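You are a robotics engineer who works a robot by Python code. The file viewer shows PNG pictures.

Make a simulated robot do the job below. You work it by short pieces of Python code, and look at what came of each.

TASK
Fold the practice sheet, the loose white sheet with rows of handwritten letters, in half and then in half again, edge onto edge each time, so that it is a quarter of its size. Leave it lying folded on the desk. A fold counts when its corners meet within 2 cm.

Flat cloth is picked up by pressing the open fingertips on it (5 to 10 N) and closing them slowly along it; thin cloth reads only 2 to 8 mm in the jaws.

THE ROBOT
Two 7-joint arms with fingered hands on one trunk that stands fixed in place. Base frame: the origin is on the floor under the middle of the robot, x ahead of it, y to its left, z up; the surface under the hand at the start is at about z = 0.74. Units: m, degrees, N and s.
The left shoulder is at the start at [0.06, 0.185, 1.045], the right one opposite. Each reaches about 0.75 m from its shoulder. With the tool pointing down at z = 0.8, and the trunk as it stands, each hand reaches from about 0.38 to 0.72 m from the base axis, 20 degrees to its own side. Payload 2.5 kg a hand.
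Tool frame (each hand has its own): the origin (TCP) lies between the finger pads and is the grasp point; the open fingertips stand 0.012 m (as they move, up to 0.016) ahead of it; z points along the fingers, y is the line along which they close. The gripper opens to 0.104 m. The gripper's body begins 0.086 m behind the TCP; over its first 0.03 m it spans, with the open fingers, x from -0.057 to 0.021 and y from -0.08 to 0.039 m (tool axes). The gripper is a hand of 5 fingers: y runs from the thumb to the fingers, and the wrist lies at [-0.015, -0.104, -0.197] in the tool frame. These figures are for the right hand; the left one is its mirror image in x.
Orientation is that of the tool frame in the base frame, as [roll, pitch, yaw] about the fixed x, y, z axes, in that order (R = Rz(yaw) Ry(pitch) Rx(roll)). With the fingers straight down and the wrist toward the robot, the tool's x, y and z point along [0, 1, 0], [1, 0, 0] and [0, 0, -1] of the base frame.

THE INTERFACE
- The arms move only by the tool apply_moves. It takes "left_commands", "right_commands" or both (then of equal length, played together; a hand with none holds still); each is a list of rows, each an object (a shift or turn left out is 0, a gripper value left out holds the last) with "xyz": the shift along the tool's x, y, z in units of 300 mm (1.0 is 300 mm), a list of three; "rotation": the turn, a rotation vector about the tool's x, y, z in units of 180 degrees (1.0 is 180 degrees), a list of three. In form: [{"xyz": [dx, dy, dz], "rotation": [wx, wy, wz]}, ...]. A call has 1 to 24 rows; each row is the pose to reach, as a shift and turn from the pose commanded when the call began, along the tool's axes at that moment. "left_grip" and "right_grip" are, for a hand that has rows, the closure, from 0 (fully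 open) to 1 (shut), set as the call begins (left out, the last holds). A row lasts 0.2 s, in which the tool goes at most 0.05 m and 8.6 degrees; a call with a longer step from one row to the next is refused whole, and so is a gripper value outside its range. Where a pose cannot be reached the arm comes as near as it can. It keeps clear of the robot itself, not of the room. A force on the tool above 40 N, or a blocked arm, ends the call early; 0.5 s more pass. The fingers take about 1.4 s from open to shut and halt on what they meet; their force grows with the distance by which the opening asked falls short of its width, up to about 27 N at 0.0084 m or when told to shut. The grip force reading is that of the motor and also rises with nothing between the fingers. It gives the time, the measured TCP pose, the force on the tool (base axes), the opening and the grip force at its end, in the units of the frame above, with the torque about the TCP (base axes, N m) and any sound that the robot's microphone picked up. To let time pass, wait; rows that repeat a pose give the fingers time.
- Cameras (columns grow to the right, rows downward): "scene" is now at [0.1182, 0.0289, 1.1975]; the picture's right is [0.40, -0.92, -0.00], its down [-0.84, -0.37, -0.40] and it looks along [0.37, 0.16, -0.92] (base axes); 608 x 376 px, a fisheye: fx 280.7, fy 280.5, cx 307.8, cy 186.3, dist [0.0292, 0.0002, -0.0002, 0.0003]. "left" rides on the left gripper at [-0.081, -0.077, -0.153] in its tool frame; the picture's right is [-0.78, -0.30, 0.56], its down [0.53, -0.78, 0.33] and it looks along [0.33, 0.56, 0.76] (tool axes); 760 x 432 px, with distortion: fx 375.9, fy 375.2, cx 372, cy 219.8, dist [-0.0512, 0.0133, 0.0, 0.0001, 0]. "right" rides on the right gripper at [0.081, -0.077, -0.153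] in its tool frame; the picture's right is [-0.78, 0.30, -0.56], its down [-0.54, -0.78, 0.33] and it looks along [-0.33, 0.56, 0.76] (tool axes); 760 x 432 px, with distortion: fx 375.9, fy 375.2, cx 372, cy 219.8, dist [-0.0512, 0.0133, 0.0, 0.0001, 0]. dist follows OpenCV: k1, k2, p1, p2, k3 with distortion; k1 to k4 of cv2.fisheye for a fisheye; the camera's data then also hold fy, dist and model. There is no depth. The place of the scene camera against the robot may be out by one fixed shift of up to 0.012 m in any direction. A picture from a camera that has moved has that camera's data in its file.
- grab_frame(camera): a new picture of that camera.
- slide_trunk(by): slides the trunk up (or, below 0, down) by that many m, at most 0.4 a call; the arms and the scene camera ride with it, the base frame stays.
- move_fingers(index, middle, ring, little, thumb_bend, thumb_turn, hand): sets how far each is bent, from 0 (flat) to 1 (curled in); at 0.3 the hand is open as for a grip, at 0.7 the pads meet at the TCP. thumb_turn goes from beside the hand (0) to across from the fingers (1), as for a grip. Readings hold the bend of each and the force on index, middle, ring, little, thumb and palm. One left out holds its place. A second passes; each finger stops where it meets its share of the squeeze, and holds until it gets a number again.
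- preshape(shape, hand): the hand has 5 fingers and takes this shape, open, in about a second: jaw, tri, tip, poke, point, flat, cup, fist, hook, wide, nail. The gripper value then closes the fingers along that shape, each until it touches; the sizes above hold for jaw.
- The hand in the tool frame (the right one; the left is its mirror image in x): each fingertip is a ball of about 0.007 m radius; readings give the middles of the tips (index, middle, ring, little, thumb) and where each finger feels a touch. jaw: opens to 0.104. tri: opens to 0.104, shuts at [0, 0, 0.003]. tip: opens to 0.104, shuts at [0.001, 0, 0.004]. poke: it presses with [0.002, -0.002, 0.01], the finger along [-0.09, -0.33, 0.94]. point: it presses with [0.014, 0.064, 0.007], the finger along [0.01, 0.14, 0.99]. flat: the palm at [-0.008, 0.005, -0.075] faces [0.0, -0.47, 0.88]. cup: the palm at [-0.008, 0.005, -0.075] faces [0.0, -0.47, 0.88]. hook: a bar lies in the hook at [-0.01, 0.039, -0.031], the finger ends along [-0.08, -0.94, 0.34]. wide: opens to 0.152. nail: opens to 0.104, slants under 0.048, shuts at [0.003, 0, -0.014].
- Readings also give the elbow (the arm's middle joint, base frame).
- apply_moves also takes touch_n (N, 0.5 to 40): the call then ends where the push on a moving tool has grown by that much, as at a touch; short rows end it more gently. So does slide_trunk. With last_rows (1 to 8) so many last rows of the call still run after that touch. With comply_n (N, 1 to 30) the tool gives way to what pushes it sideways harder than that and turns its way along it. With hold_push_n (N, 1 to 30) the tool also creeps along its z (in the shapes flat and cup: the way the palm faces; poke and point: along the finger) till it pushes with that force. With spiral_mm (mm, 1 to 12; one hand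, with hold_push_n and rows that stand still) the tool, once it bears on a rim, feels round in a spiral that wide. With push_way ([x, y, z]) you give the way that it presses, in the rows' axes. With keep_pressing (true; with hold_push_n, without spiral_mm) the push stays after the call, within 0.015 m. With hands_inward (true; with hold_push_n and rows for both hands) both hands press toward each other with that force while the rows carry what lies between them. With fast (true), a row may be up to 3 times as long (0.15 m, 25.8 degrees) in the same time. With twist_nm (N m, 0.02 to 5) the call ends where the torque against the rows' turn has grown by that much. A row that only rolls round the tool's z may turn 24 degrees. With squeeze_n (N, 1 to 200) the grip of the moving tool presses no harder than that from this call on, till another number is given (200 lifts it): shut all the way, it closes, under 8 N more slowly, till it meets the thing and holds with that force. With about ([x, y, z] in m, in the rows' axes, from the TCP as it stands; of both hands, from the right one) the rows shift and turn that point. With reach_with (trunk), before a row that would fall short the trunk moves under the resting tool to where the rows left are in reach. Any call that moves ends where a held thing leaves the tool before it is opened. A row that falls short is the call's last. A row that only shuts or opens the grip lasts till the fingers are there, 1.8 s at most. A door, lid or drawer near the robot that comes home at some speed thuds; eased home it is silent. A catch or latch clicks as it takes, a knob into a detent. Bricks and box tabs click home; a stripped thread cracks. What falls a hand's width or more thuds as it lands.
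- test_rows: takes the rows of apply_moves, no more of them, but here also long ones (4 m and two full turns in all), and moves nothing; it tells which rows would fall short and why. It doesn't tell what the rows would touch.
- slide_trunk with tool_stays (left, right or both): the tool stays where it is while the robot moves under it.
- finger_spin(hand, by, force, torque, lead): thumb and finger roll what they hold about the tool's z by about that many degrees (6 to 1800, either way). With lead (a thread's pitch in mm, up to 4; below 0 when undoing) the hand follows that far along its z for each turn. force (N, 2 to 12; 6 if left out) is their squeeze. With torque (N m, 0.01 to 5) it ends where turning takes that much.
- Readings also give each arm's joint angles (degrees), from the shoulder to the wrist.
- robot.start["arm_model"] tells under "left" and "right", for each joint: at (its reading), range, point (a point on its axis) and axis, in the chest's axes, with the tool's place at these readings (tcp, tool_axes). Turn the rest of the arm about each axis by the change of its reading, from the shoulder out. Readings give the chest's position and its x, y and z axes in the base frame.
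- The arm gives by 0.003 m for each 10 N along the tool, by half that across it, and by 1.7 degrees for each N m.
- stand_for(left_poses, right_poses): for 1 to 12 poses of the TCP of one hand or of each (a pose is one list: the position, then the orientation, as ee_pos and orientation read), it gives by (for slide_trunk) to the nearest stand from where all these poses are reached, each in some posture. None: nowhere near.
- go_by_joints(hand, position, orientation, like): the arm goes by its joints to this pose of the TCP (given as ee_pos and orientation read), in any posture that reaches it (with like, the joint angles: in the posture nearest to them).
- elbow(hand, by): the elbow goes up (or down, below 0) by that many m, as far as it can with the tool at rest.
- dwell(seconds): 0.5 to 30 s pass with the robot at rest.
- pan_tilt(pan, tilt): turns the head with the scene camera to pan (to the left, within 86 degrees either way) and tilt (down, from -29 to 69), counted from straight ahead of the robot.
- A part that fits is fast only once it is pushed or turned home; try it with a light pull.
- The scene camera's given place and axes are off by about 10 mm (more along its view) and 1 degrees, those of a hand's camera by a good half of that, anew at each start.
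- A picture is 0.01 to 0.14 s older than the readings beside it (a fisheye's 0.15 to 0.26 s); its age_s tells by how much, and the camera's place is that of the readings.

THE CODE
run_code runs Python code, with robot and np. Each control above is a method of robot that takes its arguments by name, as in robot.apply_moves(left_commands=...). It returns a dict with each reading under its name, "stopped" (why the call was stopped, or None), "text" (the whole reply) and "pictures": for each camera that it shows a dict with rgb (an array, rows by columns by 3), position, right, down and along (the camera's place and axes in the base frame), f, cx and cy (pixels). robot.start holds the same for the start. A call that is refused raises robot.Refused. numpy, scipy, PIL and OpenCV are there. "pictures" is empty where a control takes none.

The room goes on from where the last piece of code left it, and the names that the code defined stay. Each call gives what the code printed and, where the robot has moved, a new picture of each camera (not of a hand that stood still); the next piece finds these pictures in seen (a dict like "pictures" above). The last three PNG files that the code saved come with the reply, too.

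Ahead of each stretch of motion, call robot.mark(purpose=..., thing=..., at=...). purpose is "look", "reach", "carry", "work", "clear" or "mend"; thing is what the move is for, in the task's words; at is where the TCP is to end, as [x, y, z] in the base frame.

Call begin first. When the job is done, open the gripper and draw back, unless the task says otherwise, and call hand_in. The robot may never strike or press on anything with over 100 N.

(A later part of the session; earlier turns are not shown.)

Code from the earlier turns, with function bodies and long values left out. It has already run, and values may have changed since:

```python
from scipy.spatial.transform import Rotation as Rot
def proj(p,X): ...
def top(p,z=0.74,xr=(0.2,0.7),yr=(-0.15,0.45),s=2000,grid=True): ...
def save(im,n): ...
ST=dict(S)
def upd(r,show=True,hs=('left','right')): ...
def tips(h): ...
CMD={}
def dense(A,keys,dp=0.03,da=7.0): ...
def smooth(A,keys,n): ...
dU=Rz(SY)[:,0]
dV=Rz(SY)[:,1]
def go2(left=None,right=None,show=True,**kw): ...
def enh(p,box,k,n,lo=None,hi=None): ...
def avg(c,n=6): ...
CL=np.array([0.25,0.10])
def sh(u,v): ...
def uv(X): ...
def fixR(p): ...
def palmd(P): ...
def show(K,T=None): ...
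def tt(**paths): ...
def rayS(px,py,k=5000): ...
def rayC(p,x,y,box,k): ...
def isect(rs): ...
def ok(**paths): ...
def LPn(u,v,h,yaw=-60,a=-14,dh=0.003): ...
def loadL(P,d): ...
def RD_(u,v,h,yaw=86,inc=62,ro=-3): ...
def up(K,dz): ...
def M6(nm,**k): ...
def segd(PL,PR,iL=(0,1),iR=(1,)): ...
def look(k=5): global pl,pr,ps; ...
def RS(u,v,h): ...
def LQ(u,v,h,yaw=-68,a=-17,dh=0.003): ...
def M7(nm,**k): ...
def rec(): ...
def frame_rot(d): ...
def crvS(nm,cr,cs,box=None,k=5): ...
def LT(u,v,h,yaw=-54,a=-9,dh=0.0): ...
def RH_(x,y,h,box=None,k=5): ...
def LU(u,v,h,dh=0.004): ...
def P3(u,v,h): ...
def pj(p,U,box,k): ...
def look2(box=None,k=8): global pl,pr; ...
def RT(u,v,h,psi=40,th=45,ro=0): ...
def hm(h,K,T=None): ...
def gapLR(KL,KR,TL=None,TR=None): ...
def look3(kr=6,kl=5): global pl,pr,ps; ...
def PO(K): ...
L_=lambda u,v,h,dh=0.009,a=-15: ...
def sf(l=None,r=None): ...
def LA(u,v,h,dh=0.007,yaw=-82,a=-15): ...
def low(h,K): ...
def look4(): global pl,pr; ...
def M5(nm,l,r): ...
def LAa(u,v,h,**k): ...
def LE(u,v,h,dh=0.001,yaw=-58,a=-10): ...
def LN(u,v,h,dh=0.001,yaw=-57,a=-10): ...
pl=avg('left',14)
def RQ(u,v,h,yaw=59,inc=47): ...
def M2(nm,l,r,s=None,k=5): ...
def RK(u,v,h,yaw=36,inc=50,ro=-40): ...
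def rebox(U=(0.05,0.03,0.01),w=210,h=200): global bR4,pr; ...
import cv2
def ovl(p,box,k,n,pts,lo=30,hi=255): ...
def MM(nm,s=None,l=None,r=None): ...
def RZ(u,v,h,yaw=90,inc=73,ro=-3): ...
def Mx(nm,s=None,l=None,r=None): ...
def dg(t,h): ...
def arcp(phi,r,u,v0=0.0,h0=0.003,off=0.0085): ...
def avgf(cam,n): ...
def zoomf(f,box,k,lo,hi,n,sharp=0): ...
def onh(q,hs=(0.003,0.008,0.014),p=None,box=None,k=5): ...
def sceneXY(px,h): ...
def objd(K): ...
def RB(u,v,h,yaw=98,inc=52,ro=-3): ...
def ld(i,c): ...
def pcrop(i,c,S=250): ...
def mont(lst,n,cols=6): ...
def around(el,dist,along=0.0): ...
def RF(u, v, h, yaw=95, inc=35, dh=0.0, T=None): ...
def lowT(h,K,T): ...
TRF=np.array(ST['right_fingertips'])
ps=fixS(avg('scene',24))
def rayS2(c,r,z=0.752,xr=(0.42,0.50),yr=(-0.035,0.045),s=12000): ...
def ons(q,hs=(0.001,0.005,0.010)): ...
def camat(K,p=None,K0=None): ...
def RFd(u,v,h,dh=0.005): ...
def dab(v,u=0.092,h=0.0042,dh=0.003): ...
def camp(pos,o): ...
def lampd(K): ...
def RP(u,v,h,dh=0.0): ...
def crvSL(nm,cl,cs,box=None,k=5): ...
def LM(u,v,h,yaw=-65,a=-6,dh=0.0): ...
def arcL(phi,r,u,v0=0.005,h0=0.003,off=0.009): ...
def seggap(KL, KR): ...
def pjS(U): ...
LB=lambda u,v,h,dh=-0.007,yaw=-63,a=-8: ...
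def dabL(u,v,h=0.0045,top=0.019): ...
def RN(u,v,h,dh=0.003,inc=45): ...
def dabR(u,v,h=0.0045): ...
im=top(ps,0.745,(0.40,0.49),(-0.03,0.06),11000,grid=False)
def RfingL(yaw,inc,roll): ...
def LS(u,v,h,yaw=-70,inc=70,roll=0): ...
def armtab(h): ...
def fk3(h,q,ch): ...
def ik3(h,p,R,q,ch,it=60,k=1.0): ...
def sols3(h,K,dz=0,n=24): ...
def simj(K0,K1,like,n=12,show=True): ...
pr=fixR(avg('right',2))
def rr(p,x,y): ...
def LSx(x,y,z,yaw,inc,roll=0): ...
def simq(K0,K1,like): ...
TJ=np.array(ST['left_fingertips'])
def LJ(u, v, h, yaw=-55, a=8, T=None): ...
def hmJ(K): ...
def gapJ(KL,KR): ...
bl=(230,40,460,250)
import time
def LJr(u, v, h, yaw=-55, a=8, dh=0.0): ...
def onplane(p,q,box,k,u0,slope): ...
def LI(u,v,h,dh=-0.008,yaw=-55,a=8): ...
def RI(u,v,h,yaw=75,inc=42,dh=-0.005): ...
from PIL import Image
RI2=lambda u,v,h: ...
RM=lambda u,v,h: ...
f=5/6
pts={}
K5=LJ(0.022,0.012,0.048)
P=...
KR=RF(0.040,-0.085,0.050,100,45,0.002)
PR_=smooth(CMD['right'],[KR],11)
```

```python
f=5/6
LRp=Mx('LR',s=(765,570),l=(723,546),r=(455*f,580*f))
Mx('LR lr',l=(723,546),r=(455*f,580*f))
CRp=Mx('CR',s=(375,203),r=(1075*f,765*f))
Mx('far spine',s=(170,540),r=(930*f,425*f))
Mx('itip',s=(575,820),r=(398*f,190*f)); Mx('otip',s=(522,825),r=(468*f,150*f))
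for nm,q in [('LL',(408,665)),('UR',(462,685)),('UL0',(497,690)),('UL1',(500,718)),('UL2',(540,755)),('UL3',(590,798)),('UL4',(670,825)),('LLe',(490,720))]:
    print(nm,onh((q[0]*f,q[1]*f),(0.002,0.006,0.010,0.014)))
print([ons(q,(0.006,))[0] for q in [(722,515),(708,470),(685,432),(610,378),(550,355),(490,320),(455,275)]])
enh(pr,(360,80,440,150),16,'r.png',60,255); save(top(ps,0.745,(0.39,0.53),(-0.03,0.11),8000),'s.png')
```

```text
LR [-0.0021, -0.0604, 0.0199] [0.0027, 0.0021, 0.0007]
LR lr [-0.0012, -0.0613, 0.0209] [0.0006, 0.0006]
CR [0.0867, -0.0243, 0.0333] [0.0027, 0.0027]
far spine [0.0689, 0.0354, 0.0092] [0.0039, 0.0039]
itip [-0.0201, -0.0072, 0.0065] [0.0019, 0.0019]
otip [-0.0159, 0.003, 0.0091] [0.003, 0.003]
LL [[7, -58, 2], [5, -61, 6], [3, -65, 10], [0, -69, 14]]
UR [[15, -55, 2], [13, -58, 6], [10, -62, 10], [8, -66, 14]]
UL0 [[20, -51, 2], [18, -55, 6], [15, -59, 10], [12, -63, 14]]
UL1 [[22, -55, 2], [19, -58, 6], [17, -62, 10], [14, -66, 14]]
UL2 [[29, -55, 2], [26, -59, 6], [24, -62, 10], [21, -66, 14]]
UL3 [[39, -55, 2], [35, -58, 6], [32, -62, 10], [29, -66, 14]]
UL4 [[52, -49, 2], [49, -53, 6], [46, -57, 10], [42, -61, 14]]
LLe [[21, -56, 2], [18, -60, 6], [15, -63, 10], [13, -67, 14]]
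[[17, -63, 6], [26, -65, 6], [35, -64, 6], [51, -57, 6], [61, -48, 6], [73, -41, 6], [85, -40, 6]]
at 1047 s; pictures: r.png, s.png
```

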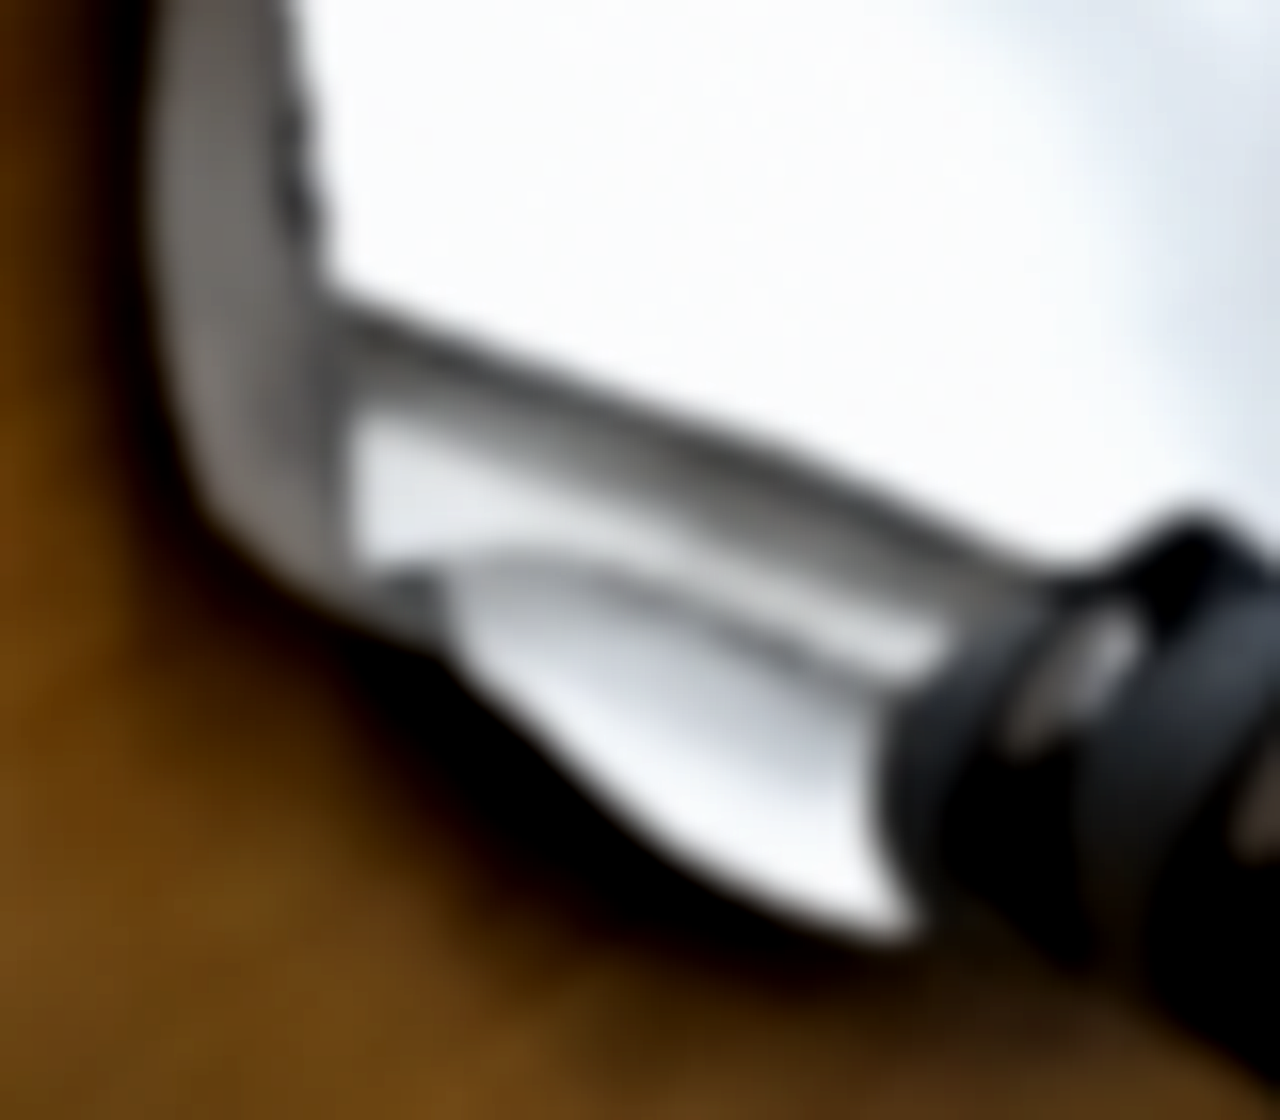

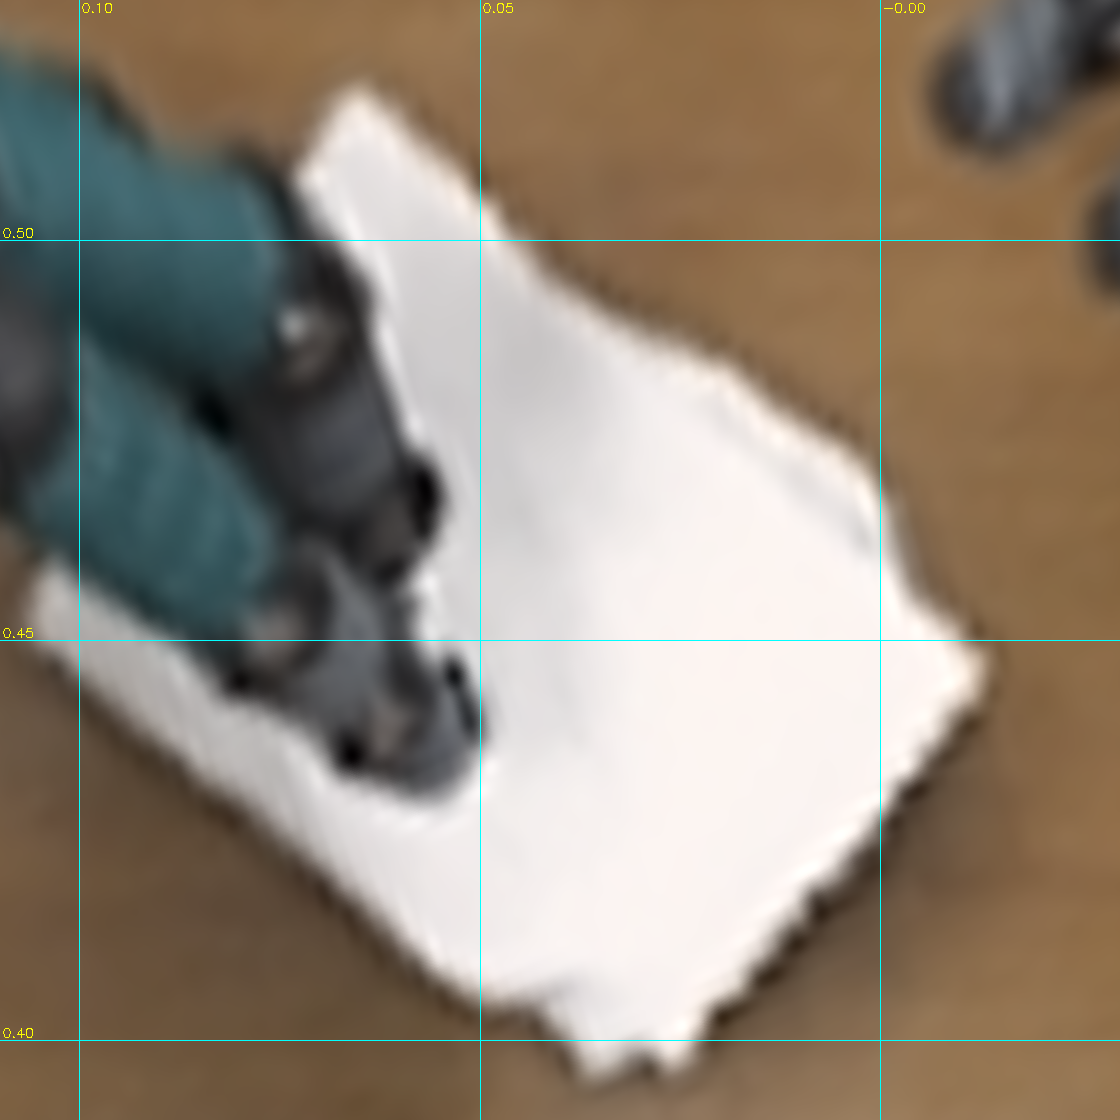

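```python
TG=P3(0.024,-0.058,0.004); camT=np.array([0.081,-0.077,-0.153]); CA=np.array([[-0.78,0.30,-0.56],[-0.54,-0.78,0.33],[-0.33,0.56,0.76]])
q0=np.array(ST['right_joint angles']); ch=np.array(ST['chest position']); Rc=CMD['right'][1]
S0,rs0=hm('right',(np.zeros(3),np.eye(3)),TRF)
rng=np.random.default_rng(0); cand=[]
for it in range(60000):
    Rk=Rot.from_rotvec(rng.normal(size=3)*0.6).as_matrix()@Rc
    C=np.array([rng.uniform(0.25,0.46),rng.uniform(-0.26,-0.06),rng.uniform(0.785,0.83)])
    d=TG-C; L=np.linalg.norm(d); dc=CA@(Rk.T@d)
    if dc[2]<=0 or abs(dc[0]/dc[2])>0.85 or abs(dc[1]/dc[2])>0.48: continue
    p=C-Rk@camT; S=p+S0@Rk.T
    if (S[:,2]-rs0)[S[:,0]>0.26].min()<0.762: continue
    m=np.linalg.norm(S-C,axis=1)>0.035
    t=np.clip((S[m]-C)@d/L**2,0,1); occ=(np.linalg.norm(S[m]-C-t[:,None]*d,axis=1)-rs0[m]-0.02*t).min()
    if occ<0.002: continue
    if (np.linalg.norm(S-P3(0.035,-0.015,0.01),axis=1)-rs0).min()<0.075: continue
    el=np.degrees(np.arcsin(-d[2]/L)); rot=np.degrees(Rot.from_matrix(Rk@Rc.T).magnitude())
    cand.append((el+60*L+0.08*rot,el,L,rot,p,Rk,C,np.degrees(np.arctan2(d[1],d[0]))))
cand.sort(key=lambda c:c[0]); print(len(cand)); good=[]
for c in cand[:150]:
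    q,e,mg,pts_=ik3('right',c[4],c[5],q0,ch)
    if e<0.002 and mg>4:
        good.append(c+(q,)); print(np.round(c[:4],2),c[6].round(3),round(c[7]),q.round(),pts_[3:6,2].round(3),pts_[3:6,0].round(2))
        if len(good)>7: break
```

```text
452
[30.82 12.67  0.21 66.55] [ 0.405 -0.198  0.791] 75 [ 53.  21. -61.  36. -25.  93.  58.] [0.906 0.868 0.809] [0.27 0.35 0.51]
[31.25 12.42  0.23 59.89] [ 0.391 -0.214  0.794] 72 [ 46.  32. -52.  58. -33.  78.  54.] [0.898 0.871 0.837] [0.24 0.32 0.48]
[31.75  9.    0.31 52.47] [ 0.259 -0.226  0.792] 49 [ 15.  55. -38. 103. -39.  52.  55.] [0.9   0.875 0.849] [0.12 0.19 0.34]
[31.95 13.5   0.22 66.26] [ 0.397 -0.2    0.795] 73 [ 44.  29. -48.  55. -30.  78.  53.] [0.891 0.864 0.832] [0.24 0.32 0.48]
[31.97 16.68  0.16 68.34] [ 0.373 -0.127  0.791] 56 [ 33.  24. -39.  67. -40.  58.  63.] [0.854 0.831 0.815] [0.21 0.29 0.45]
[32.17 11.15  0.27 59.57] [ 0.369 -0.246  0.796] 70 [ 42.  40. -51.  66. -31.  79.  52.] [0.902 0.876 0.843] [0.21 0.29 0.46]
[32.28 12.91  0.23 66.4 ] [ 0.382 -0.211  0.796] 70 [ 46.  29. -55.  52. -26.  84.  62.] [0.893 0.86  0.814] [0.24 0.32 0.48]
[32.41 11.38  0.26 71.31] [ 0.292 -0.182  0.794] 48 [  9.  47. -26. 110. -39.  48.  33.] [0.868 0.86  0.871] [0.11 0.19 0.33]
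at 1047 s; pictures: none, as the robot has not moved
```

```python
for gi in (0,1,3,4):
    c=good[gi]; KV=(c[4]+[0,0,0.002],c[5])
    Rm=Rot.from_matrix(Rc)*Rot.from_rotvec(0.5*Rot.from_matrix(Rc.T@KV[1]).as_rotvec())
    Km=(0.5*(CMD['right'][0]+KV[0])+[0,0,0.02],Rm.as_matrix())
    P=smooth(CMD['right'],[Km,KV],14)
    low=[round(float(((K[0]+S0@K[1].T)[:,2]-rs0).min()-0.74),3) for K in P]
    S=KV[0]+S0@KV[1].T; i=np.argsort(S[:,2]-rs0)[:3]
    print(gi,low,S[i].round(3).tolist(),objd(KV),(KV[0]+TRF@KV[1].T).round(3).tolist(),tt(right=P)[:80])
    dc=CA@(KV[1].T@(TG-c[6])); print('px',372+376*dc[0]/dc[2],220+376*dc[1]/dc[2])
```

```text
0 [0.051, 0.062, 0.075, 0.088, 0.101, 0.103, 0.097, 0.089, 0.08, 0.07, 0.06, 0.05, 0.036, 0.024] [[0.403, -0.21, 0.79], [0.507, -0.23, 0.811], [0.367, -0.132, 0.784]] {'eraser': 0.081, 'ball2': 0.214, 'tray1': 0.224, 'tray2': 0.177, 'tray3': 0.146} [[0.416, 0.006, 0.892], [0.435, 0.019, 0.903], [0.458, 0.015, 0.901], [0.484, -0.003, 0.895], [0.367, -0.132, 0.784]] every row is in reach
px 305.8289516111572 375.24383893001186
1 [0.05, 0.061, 0.072, 0.084, 0.096, 0.096, 0.09, 0.082, 0.072, 0.062, 0.051, 0.042, 0.033, 0.026] [[0.367, -0.145, 0.775], [0.388, -0.226, 0.794], [0.375, -0.144, 0.781]] {'eraser': 0.113, 'ball2': 0.248, 'tray1': 0.248, 'tray2': 0.207, 'tray3': 0.172} [[0.413, -0.006, 0.884], [0.431, 0.005, 0.898], [0.453, -0.002, 0.901], [0.477, -0.024, 0.902], [0.367, -0.145, 0.775]] every row is in reach
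px 269.2905098055879 318.5620509341169
3 [0.052, 0.064, 0.077, 0.091, 0.103, 0.099, 0.094, 0.086, 0.077, 0.067, 0.058, 0.049, 0.039, 0.028] [[0.394, -0.211, 0.794], [0.377, -0.127, 0.784], [0.385, -0.128, 0.79]] {'eraser': 0.109, 'ball2': 0.242, 'tray1': 0.245, 'tray2': 0.203, 'tray3': 0.166} [[0.43, -0.005, 0.907], [0.448, 0.004, 0.922], [0.47, -0.005, 0.925], [0.492, -0.028, 0.923], [0.377, -0.127, 0.784]] every row is in reach
px 210.18870539919993 333.4800486815127
4 [0.051, 0.063, 0.075, 0.087, 0.1, 0.095, 0.089, 0.082, 0.073, 0.064, 0.055, 0.047, 0.035, 0.024] [[0.368, -0.138, 0.79], [0.452, -0.2, 0.817], [0.367, -0.052, 0.783]] {'eraser': 0.115, 'ball2': 0.267, 'tray1': 0.208, 'tray2': 0.181, 'tray3': 0.169} [[0.462, 0.053, 0.897], [0.484, 0.058, 0.909], [0.504, 0.045, 0.909], [0.52, 0.017, 0.904], [0.367, -0.052, 0.783]] every row is in reach
px 235.5787789918665 370.08559297792715
at 1047 s; pictures: scene
```

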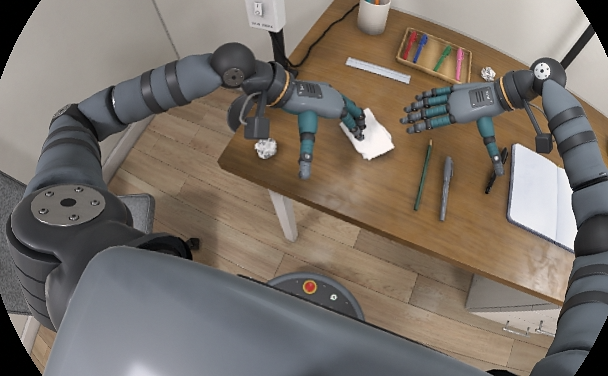

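```python
c=good[3]; KV=(c[4]+[0,0,0.002],c[5])
Rm=Rot.from_matrix(Rc)*Rot.from_rotvec(0.5*Rot.from_matrix(Rc.T@KV[1]).as_rotvec())
P=smooth(CMD['right'],[(0.5*(CMD['right'][0]+KV[0])+[0,0,0.008],Rm.as_matrix()),KV],14)
print(min(gapJ(CMD['left'],K) for K in P),min(float(((K[0]+S0@K[1].T)[:,2]-rs0).min()-0.74) for K in P)); ok(right=P)
robot.mark(purpose='look',thing='practice sheet',at=KV[0].tolist())
r=go2(right=P)
pr=fixR(avg('right',14)); pV=pr
cpx=np.ravel(pj(pr,(0.024,-0.058,0.004),(0,0,760,432),1)); print(cpx)
im=np.clip(pr['rgb'],0,255).astype('uint8'); Image.fromarray(im).rotate(90,expand=True).save('a.png')
```

```text
0.064 0.027894807558136114
stopped: None t 1050.2 chest [0.0038, 0.0009, 1.0545]
right [0.4787, -0.0297, 0.8258] [118.7, 24.5, 178.3] F [0.3, 0.2, -0.6] w 0.1668 g 0.0 ff [0.1, 0.1, 0.0, 0.1, 0.0, 0.0] q [39.4, 25.8, -34.4, 57.8, -41.9, 81.1, 58.6]
Traceback (most recent call last):
  File "code773", line 8, in <module>
    cpx=np.ravel(pj(pr,(0.024,-0.058,0.004),(0,0,760,432),1)); print(cpx)
                 ~~^^^^^^^^^^^^^^^^^^^^^^^^^^^^^^^^^^^^^^^^^
  File "code547", line 3, in pj
    q=proj(p,np.array([P3(*U)]))[0]; return np.round([(q[0]-box[0]+0.5)*k,(q[1]-box[1]+0.5)*k],0)
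      ~~~~^^^^^^^^^^^^^^^^^^^^^^
  File "code2", line 16, in proj
    X=np.array(X,float).reshape(-1,3); c=(X-p['position'])@Rc(p); K,d=Kd(p)
                                                           ~~^^^
TypeError: 'numpy.ndarray' object is not callable
at 1050 s; pictures: scene, right
```

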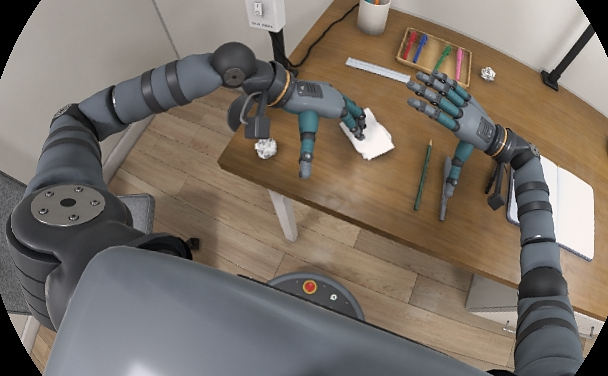

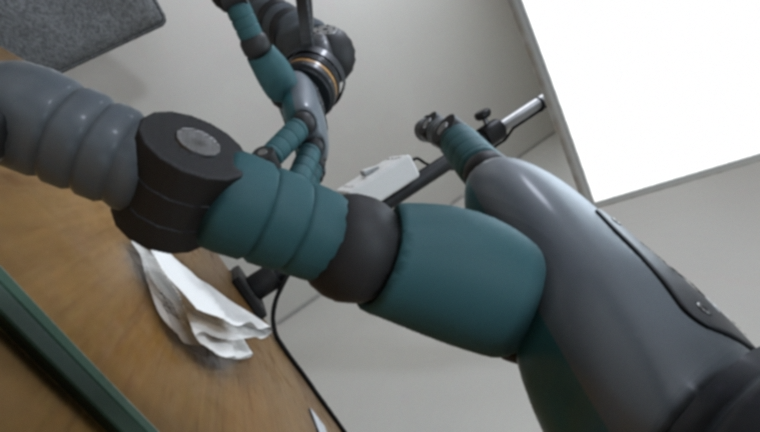

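```python
def Rc(p): return np.array([p['right'],p['down'],p['along']],float).T
def virt(p,T,w=0.12,hh=0.06,n=1400):
    # upright virtual view of the region round T
    o=np.array(p['position'],float); a=T-o; D=np.linalg.norm(a); a=a/D; rt=np.cross(a,[0,0,1]); rt/=np.linalg.norm(rt); up=np.cross(rt,a)
    xs=np.linspace(-w/2,w/2,n); ys=np.linspace(hh/2,-hh/2,int(n*hh/w)); X,Y=np.meshgrid(xs,ys)
    Q=proj(p,(T+X[...,None]*rt+Y[...,None]*up).reshape(-1,3)).reshape(*X.shape,2).astype('float32')
    return cv2.remap(np.array(p['rgb'],'float32'),Q[...,0],Q[...,1],cv2.INTER_LANCZOS4),(o,T,rt,up,xs,ys)
def vray(V,x,y):
    o,T,rt,up,xs,ys=V; d=T+xs[int(x)]*rt+ys[int(y)]*up-o; return o,d/np.linalg.norm(d)
imv,VV=virt(pr,P3(0.030,-0.045,0.012),0.13,0.065)
Image.fromarray(np.clip((imv-20)*255/225,0,255).astype('uint8')).save('a.png')
imz,VZ=virt(pr,P3(0.020,-0.058,0.007),0.06,0.036)
g=imz-cv2.GaussianBlur(imz,(0,0),18); Image.fromarray(np.clip((imz+1.5*g-30)*255/200,0,255).astype('uint8')).save('r.png')
```

```text
at 1050 s; pictures: a.png, r.png
```

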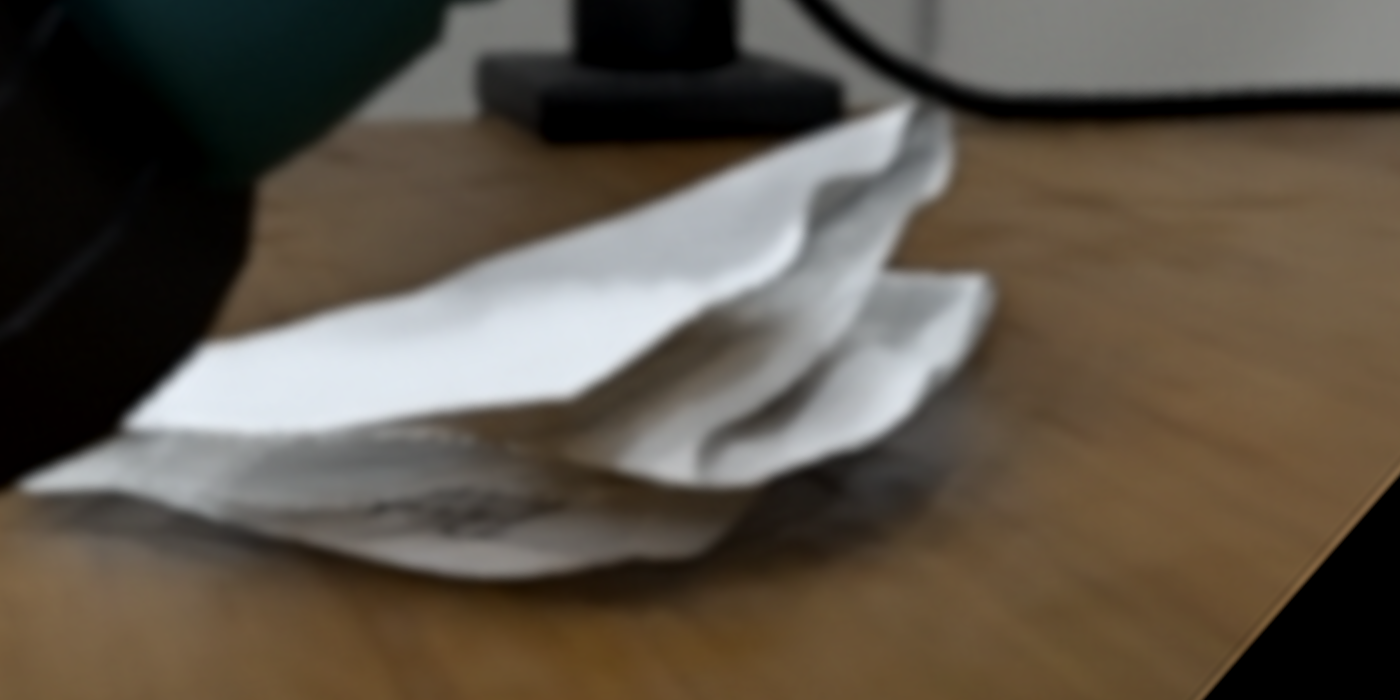

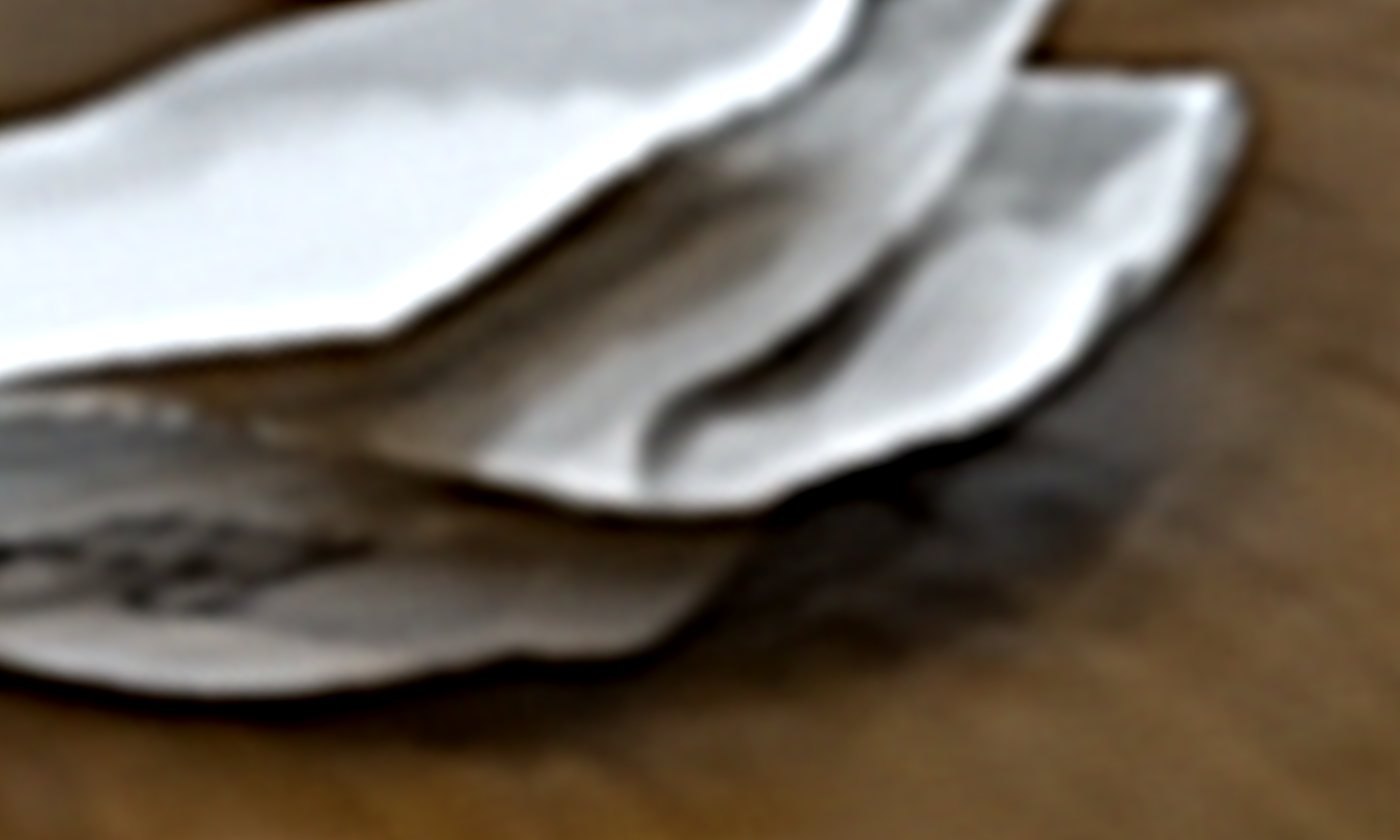

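```python
def ray2(a,b):
    A_=P3(*(np.array(a)/1000)); B_=P3(*(np.array(b)/1000)); d_=A_-B_; return B_,d_/np.linalg.norm(d_)
def tri(nm,*rays):
    X_,e_=isect(list(rays)); U=np.ravel(uv(X_)); print(nm,(U*1000).round(1).tolist(),np.round(np.array(e_)*1000,1).tolist()); return U
cLL=tri('LL',vray(VZ,640,650),ray2([7,-58,2],[0,-69,14]))
cUR=tri('UR',vray(VZ,645,500),ray2([15,-55,2],[8,-66,14]))
cU1=tri('UL1',vray(VZ,770,505),ray2([22,-55,2],[14,-66,14]))
cU2=tri('UL2',vray(VZ,870,460),ray2([29,-55,2],[21,-66,14]))
cU3=tri('UL3',vray(VZ,1000,415),ray2([39,-55,2],[29,-66,14]))
cLR=tri('LR',vray(VZ,388,330),rayC(pl,723,546,bl,5),rayS(765,570))
cCR=tri('CR',vray(VV,935,110),rayS(375,203))
for x,y in[(990,280)]:
    o_,d_=vray(VV,x,y); print('CL',[(np.ravel(uv(o_+d_*(0.74+h-o_[2])/d_[2]))*1000).round().tolist() for h in(0.004,0.008,0.012,0.016)])
tri('itip',vray(VV,20,487),rayS(575,820))
```

```text
LL [9.2, -60.4, 0.7] [3.5, 3.5]
UR [13.6, -59.3, 5.2] [1.3, 1.3]
UL1 [21.7, -58.2, 3.5] [1.8, 1.8]
UL2 [27.9, -58.8, 4.5] [1.5, 1.5]
UL3 [37.3, -58.7, 4.7] [1.2, 1.2]
LR [-1.4, -62.3, 16.5] [1.6, 3.5, 2.2]
CR [87.7, -25.3, 28.5] [0.6, 0.6]
CL [[118.0, -11.0, 4.0], [99.0, -26.0, 8.0], [80.0, -40.0, 12.0], [61.0, -55.0, 16.0]]
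itip [-19.7, -8.5, 1.5] [0.2, 0.2]
at 1050 s; pictures: none, as the robot has not moved
```

```python
old_frame=(CL.copy(),dU.copy(),dV.copy())
O_=sh(-0.017,0.002); a_=np.radians(21); dU,dV=np.cos(a_)*old_frame[1]+np.sin(a_)*old_frame[2],-np.sin(a_)*old_frame[1]+np.cos(a_)*old_frame[2]
CL=O_+0.148*dV
def o2n(u,v,h=0): 
    X_=old_frame[0]+u/1000*old_frame[1]+(v/1000-0.148)*old_frame[2]; return (np.ravel(uv(np.r_[X_,0.74+h/1000]))*1000).round().tolist()
for nm,q_ in dict(LL=(7,-61,2),LR=(-1.5,-61.5,19),UR=(12,-60,8),ULk=(20,-58,7),UL3=(36,-58.5,7),CR=(87,-25,31),CL=(101,-24,9),far=(69,35,9),itip=(-20,-8,5),otip=(-16,3,9)).items(): print(nm,o2n(*q_))
print(np.degrees(np.arctan2(dU[1],dU[0])))
LK=lambda u,v,h,dh=0.0: LJr(u,v,h,-36,8,dh)
RK=lambda u,v,h,dh=0.0: RF(u,v,h,107,42,dh)
KL=LK(0.074,-0.036,0.0055); KR=RK(0.029,-0.044,0.003); show(KL,TJ); show(KR,TRF)
print(gapJ(KL,KR),lampd(KL),np.min(palmd(KL)),objd(KR),tt(left=dense(CMD['left'],[KL],dp=0.03,da=6))[:100],tt(right=dense(CMD['right'],[KR],dp=0.03,da=6))[:200])
```

```text
LL [-0.0, -67.0, 2.0]
LR [-8.0, -65.0, 19.0]
UR [5.0, -68.0, 8.0]
ULk [13.0, -69.0, 7.0]
UL3 [28.0, -75.0, 7.0]
CR [87.0, -62.0, 31.0]
CL [101.0, -67.0, 9.0]
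far [92.0, -0.0, 9.0]
itip [-6.0, -8.0, 5.0]
otip [1.0, 1.0, 9.0]
50.4
[[0.0567, -0.0326, 0.0069], [0.074, -0.036, 0.0055], [0.0901, -0.0351, 0.0069], [0.1122, -0.0273, 0.0235], [-0.0412, 0.0741, 0.0907]]
[[0.0038, -0.0454, 0.003], [0.029, -0.044, 0.003], [0.0443, -0.0592, 0.0131], [0.0524, -0.0826, 0.0339], [-0.147, -0.1338, 0.0529]]
0.012 0.102 0.076 {'eraser': 0.119, 'ball2': 0.247, 'tray1': 0.189, 'tray2': 0.162, 'tray3': 0.157} every row is in reach every row is in reach
at 1050 s; pictures: scene
```

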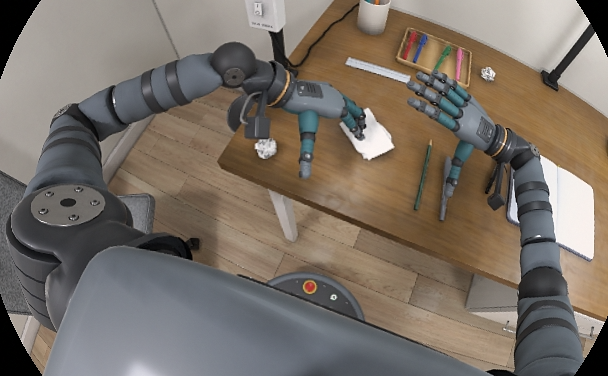

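```python
KL=LK(0.072,-0.046,0.005); KR=RK(0.027,-0.047,0.003)
PL_=smooth(CMD['left'],[LK(0.060,-0.010,0.052),LK(0.072,-0.038,0.042),LK(0.072,-0.045,0.022),LK(0.072,-0.046,0.010)],19)+[LK(0.072,-0.046,0.007),KL,KL,KL]
Ka=RK(0.025,-0.062,0.060)
Rm=Rot.from_matrix(CMD['right'][1])*Rot.from_rotvec(0.5*Rot.from_matrix(CMD['right'][1].T@Ka[1]).as_rotvec())
Kmid=(0.5*(CMD['right'][0]+Ka[0])+[0,-0.005,0.012],Rm.as_matrix())
PR_=smooth(CMD['right'],[Kmid,Ka,RK(0.027,-0.048,0.028),RK(0.027,-0.047,0.010)],19)+[RK(0.027,-0.047,0.006),RK(0.027,-0.047,0.004),KR,KR]
print([gapJ(a,b) for a,b in zip(PL_,PR_)],[round(float(((K[0]+S0@K[1].T)[:,2]-rs0).min()-0.74),3) for K in PR_],min(np.min(palmd(K)) for K in PL_),min(lampd(K) for K in PL_)); ok(left=PL_,right=PR_)
assert min(gapJ(a,b) for a,b in zip(PL_,PR_))>0.002
robot.mark(purpose='work',thing='practice sheet',at=KR[0].tolist())
r=go2(left=PL_,right=PR_)
print(uv(tips('left')).round(4),uv(tips('right')).round(4))
XR=(0.36,0.56); YR=(-0.04,0.14)
rebox((0.04,-0.04,0.005),230,210); look3()
```

```text
[0.0818, 0.0792, 0.0765, 0.074, 0.0717, 0.0698, 0.0685, 0.0678, 0.0651, 0.0622, 0.0583, 0.0525, 0.0458, 0.0383, 0.0301, 0.0214, 0.0141, 0.008, 0.0062, 0.0062, 0.0062, 0.0061, 0.0061] [0.034, 0.04, 0.044, 0.047, 0.052, 0.058, 0.065, 0.074, 0.086, 0.098, 0.109, 0.101, 0.091, 0.078, 0.064, 0.048, 0.031, 0.015, 0.001, -0.003, -0.005, -0.006, -0.006] 0.082 0.094
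stopped: None t 1054.8 chest [0.0035, 0.0009, 1.055]
left [0.4237, 0.087, 0.7448] [171.8, 6.0, 53.8] F [-1.1, 1.0, 4.1] w 0.1551 g 0.0 ff [0.0, 0.0, 0.1, 0.1, 0.1, 0.0] q [35.5, 52.4, -54.6, 118.0, 46.4, -49.5, 24.5]
right [0.4962, -0.0696, 0.7333] [-175.2, 15.0, -149.7] F [-0.4, -1.9, 5.7] w 0.1676 g 0.0 ff [0.1, 0.1, 0.0, 0.0, 0.1, 0.0] q [62.2, 27.4, -65.4, 66.8, -84.4, 75.0, 84.9]
[[ 0.0564 -0.0467  0.0107]
 [ 0.0729 -0.0469  0.0088]
 [ 0.0889 -0.0475  0.0099]
 [ 0.1101 -0.0394  0.0264]
 [-0.0431  0.0638  0.0917]] [[ 0.0034 -0.0463  0.0072]
 [ 0.028  -0.0443  0.0079]
 [ 0.0435 -0.0622  0.0165]
 [ 0.0513 -0.0857  0.0372]
 [-0.1485 -0.1359  0.0544]]
(345, 41, 575, 251)
R [[0.028, -0.0443, 0.0079]] L [[0.0564, -0.0467, 0.0107], [0.0729, -0.0469, 0.0088]]
at 1055 s; pictures: scene, right, left, r.png, s.png, l.png
```

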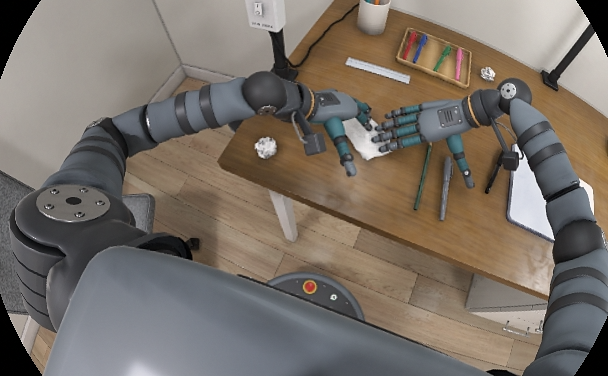

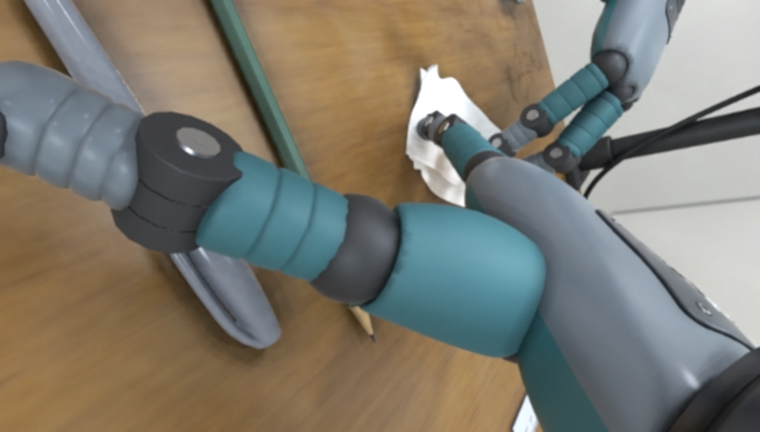

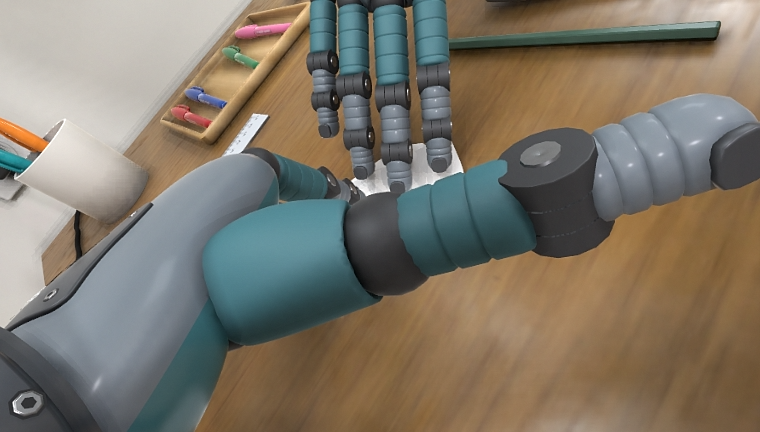

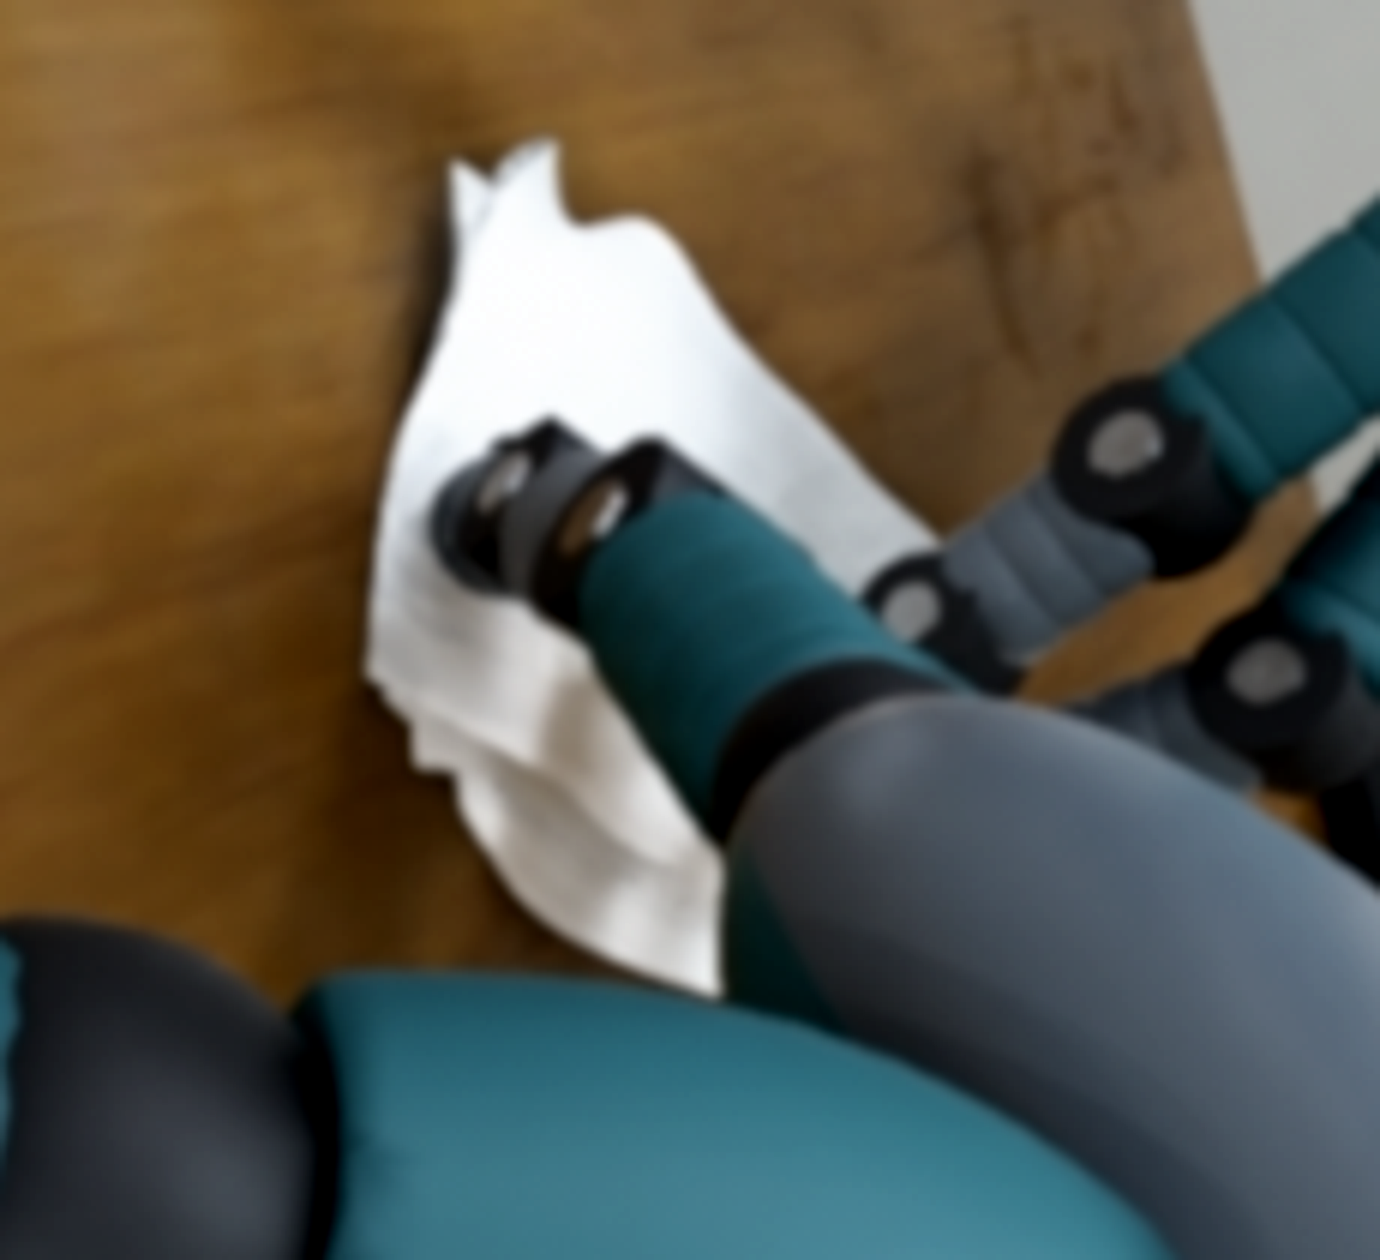

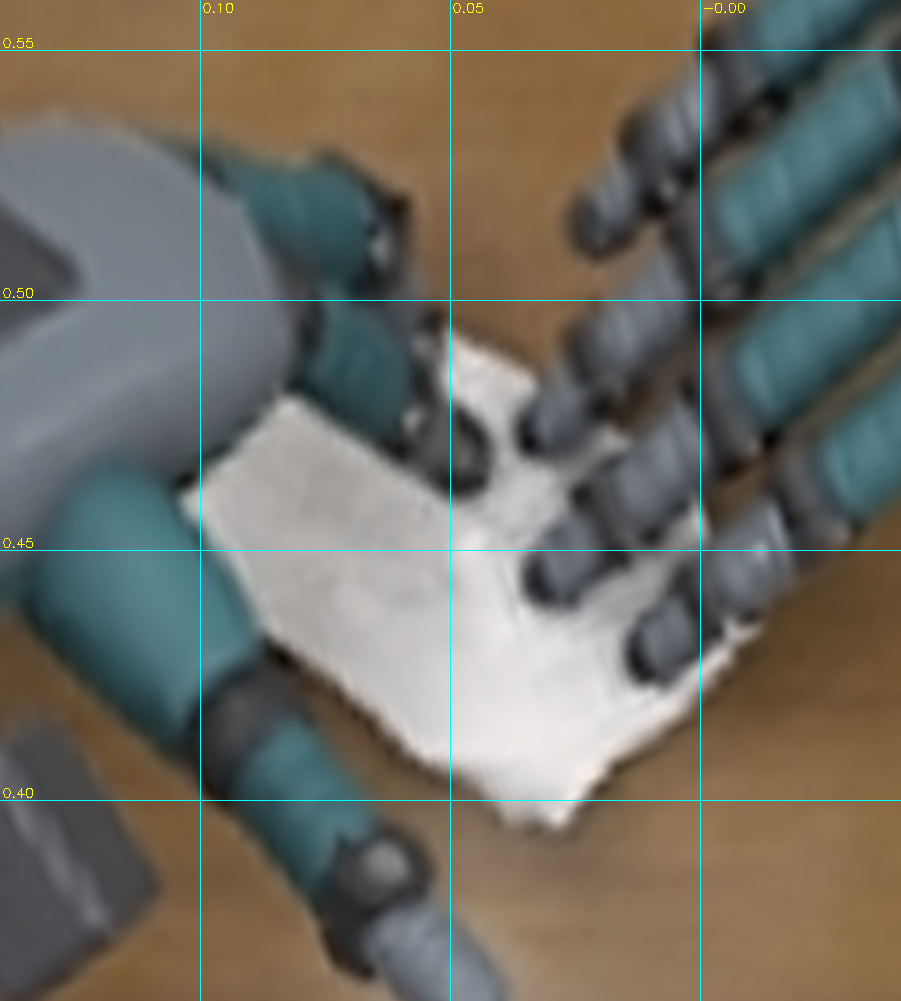

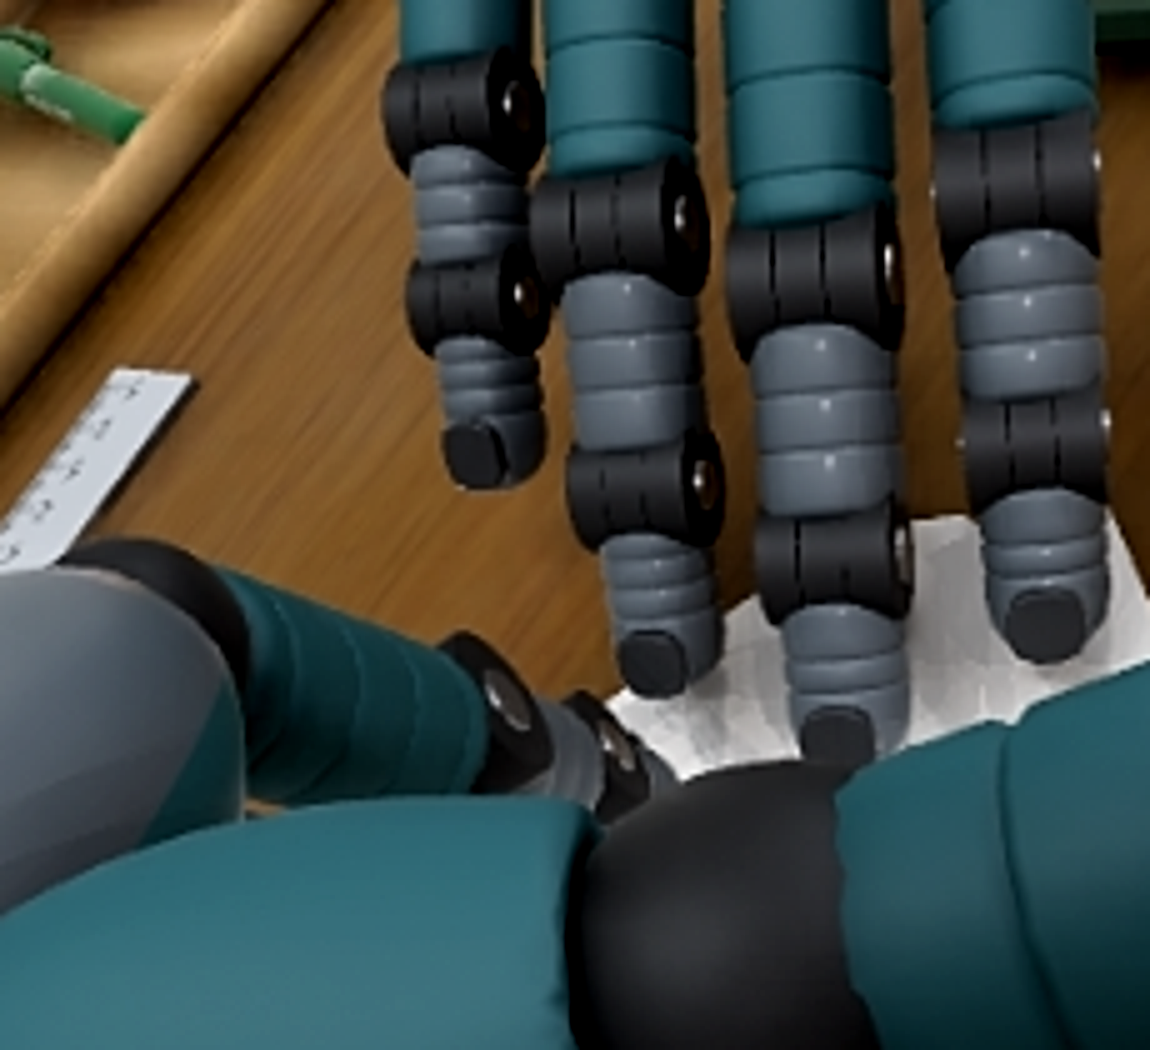

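```python
f=5/6
for nm,q in [('LR',(368,672)),('LL',(385,700)),('UR',(412,765)),('UL0',(455,775)),('UL1',(460,810)),('UL2',(500,880)),('UL3',(560,940)),('UL4',(720,995)),('itip',(455,160)),('otip',(552,140))]:
    print(nm,onh((q[0]*f,q[1]*f),(0.002,0.005,0.010)))
t0=time.time()
for i in range(3):
    r=upd(robot.dwell(seconds=30),show=False); print(r['stopped'],r['left_wrist_force'],r['right_wrist_force'],time.time()-t0)
```

```text
LR [[-9, -66, 2], [-13, -69, 5], [-18, -73, 10]]
LL [[-6, -68, 2], [-10, -70, 5], [-16, -74, 10]]
UR [[-2, -73, 2], [-5, -75, 5], [-11, -79, 10]]
UL0 [[5, -71, 2], [1, -73, 5], [-5, -77, 10]]
UL1 [[6, -74, 2], [2, -76, 5], [-4, -80, 10]]
UL2 [[13, -79, 2], [9, -81, 5], [2, -84, 10]]
UL3 [[24, -81, 2], [19, -83, 5], [12, -87, 10]]
UL4 [[54, -77, 2], [49, -79, 5], [41, -83, 10]]
itip [[-2, -5, 2], [-6, -9, 5], [-12, -15, 10]]
otip [[14, 9, 2], [10, 4, 5], [3, -3, 10]]
None [-1.3, 0.7, 3.4] [0.6, -1.6, 5.3] 99.27318358421326
None [-0.4, 1.2, 4.7] [0.6, -1.3, 5.7] 173.30836033821106
None [-0.8, 2.6, 4.4] [0.3, -1.7, 5.2] 246.12676668167114
at 1145 s; pictures: scene
```

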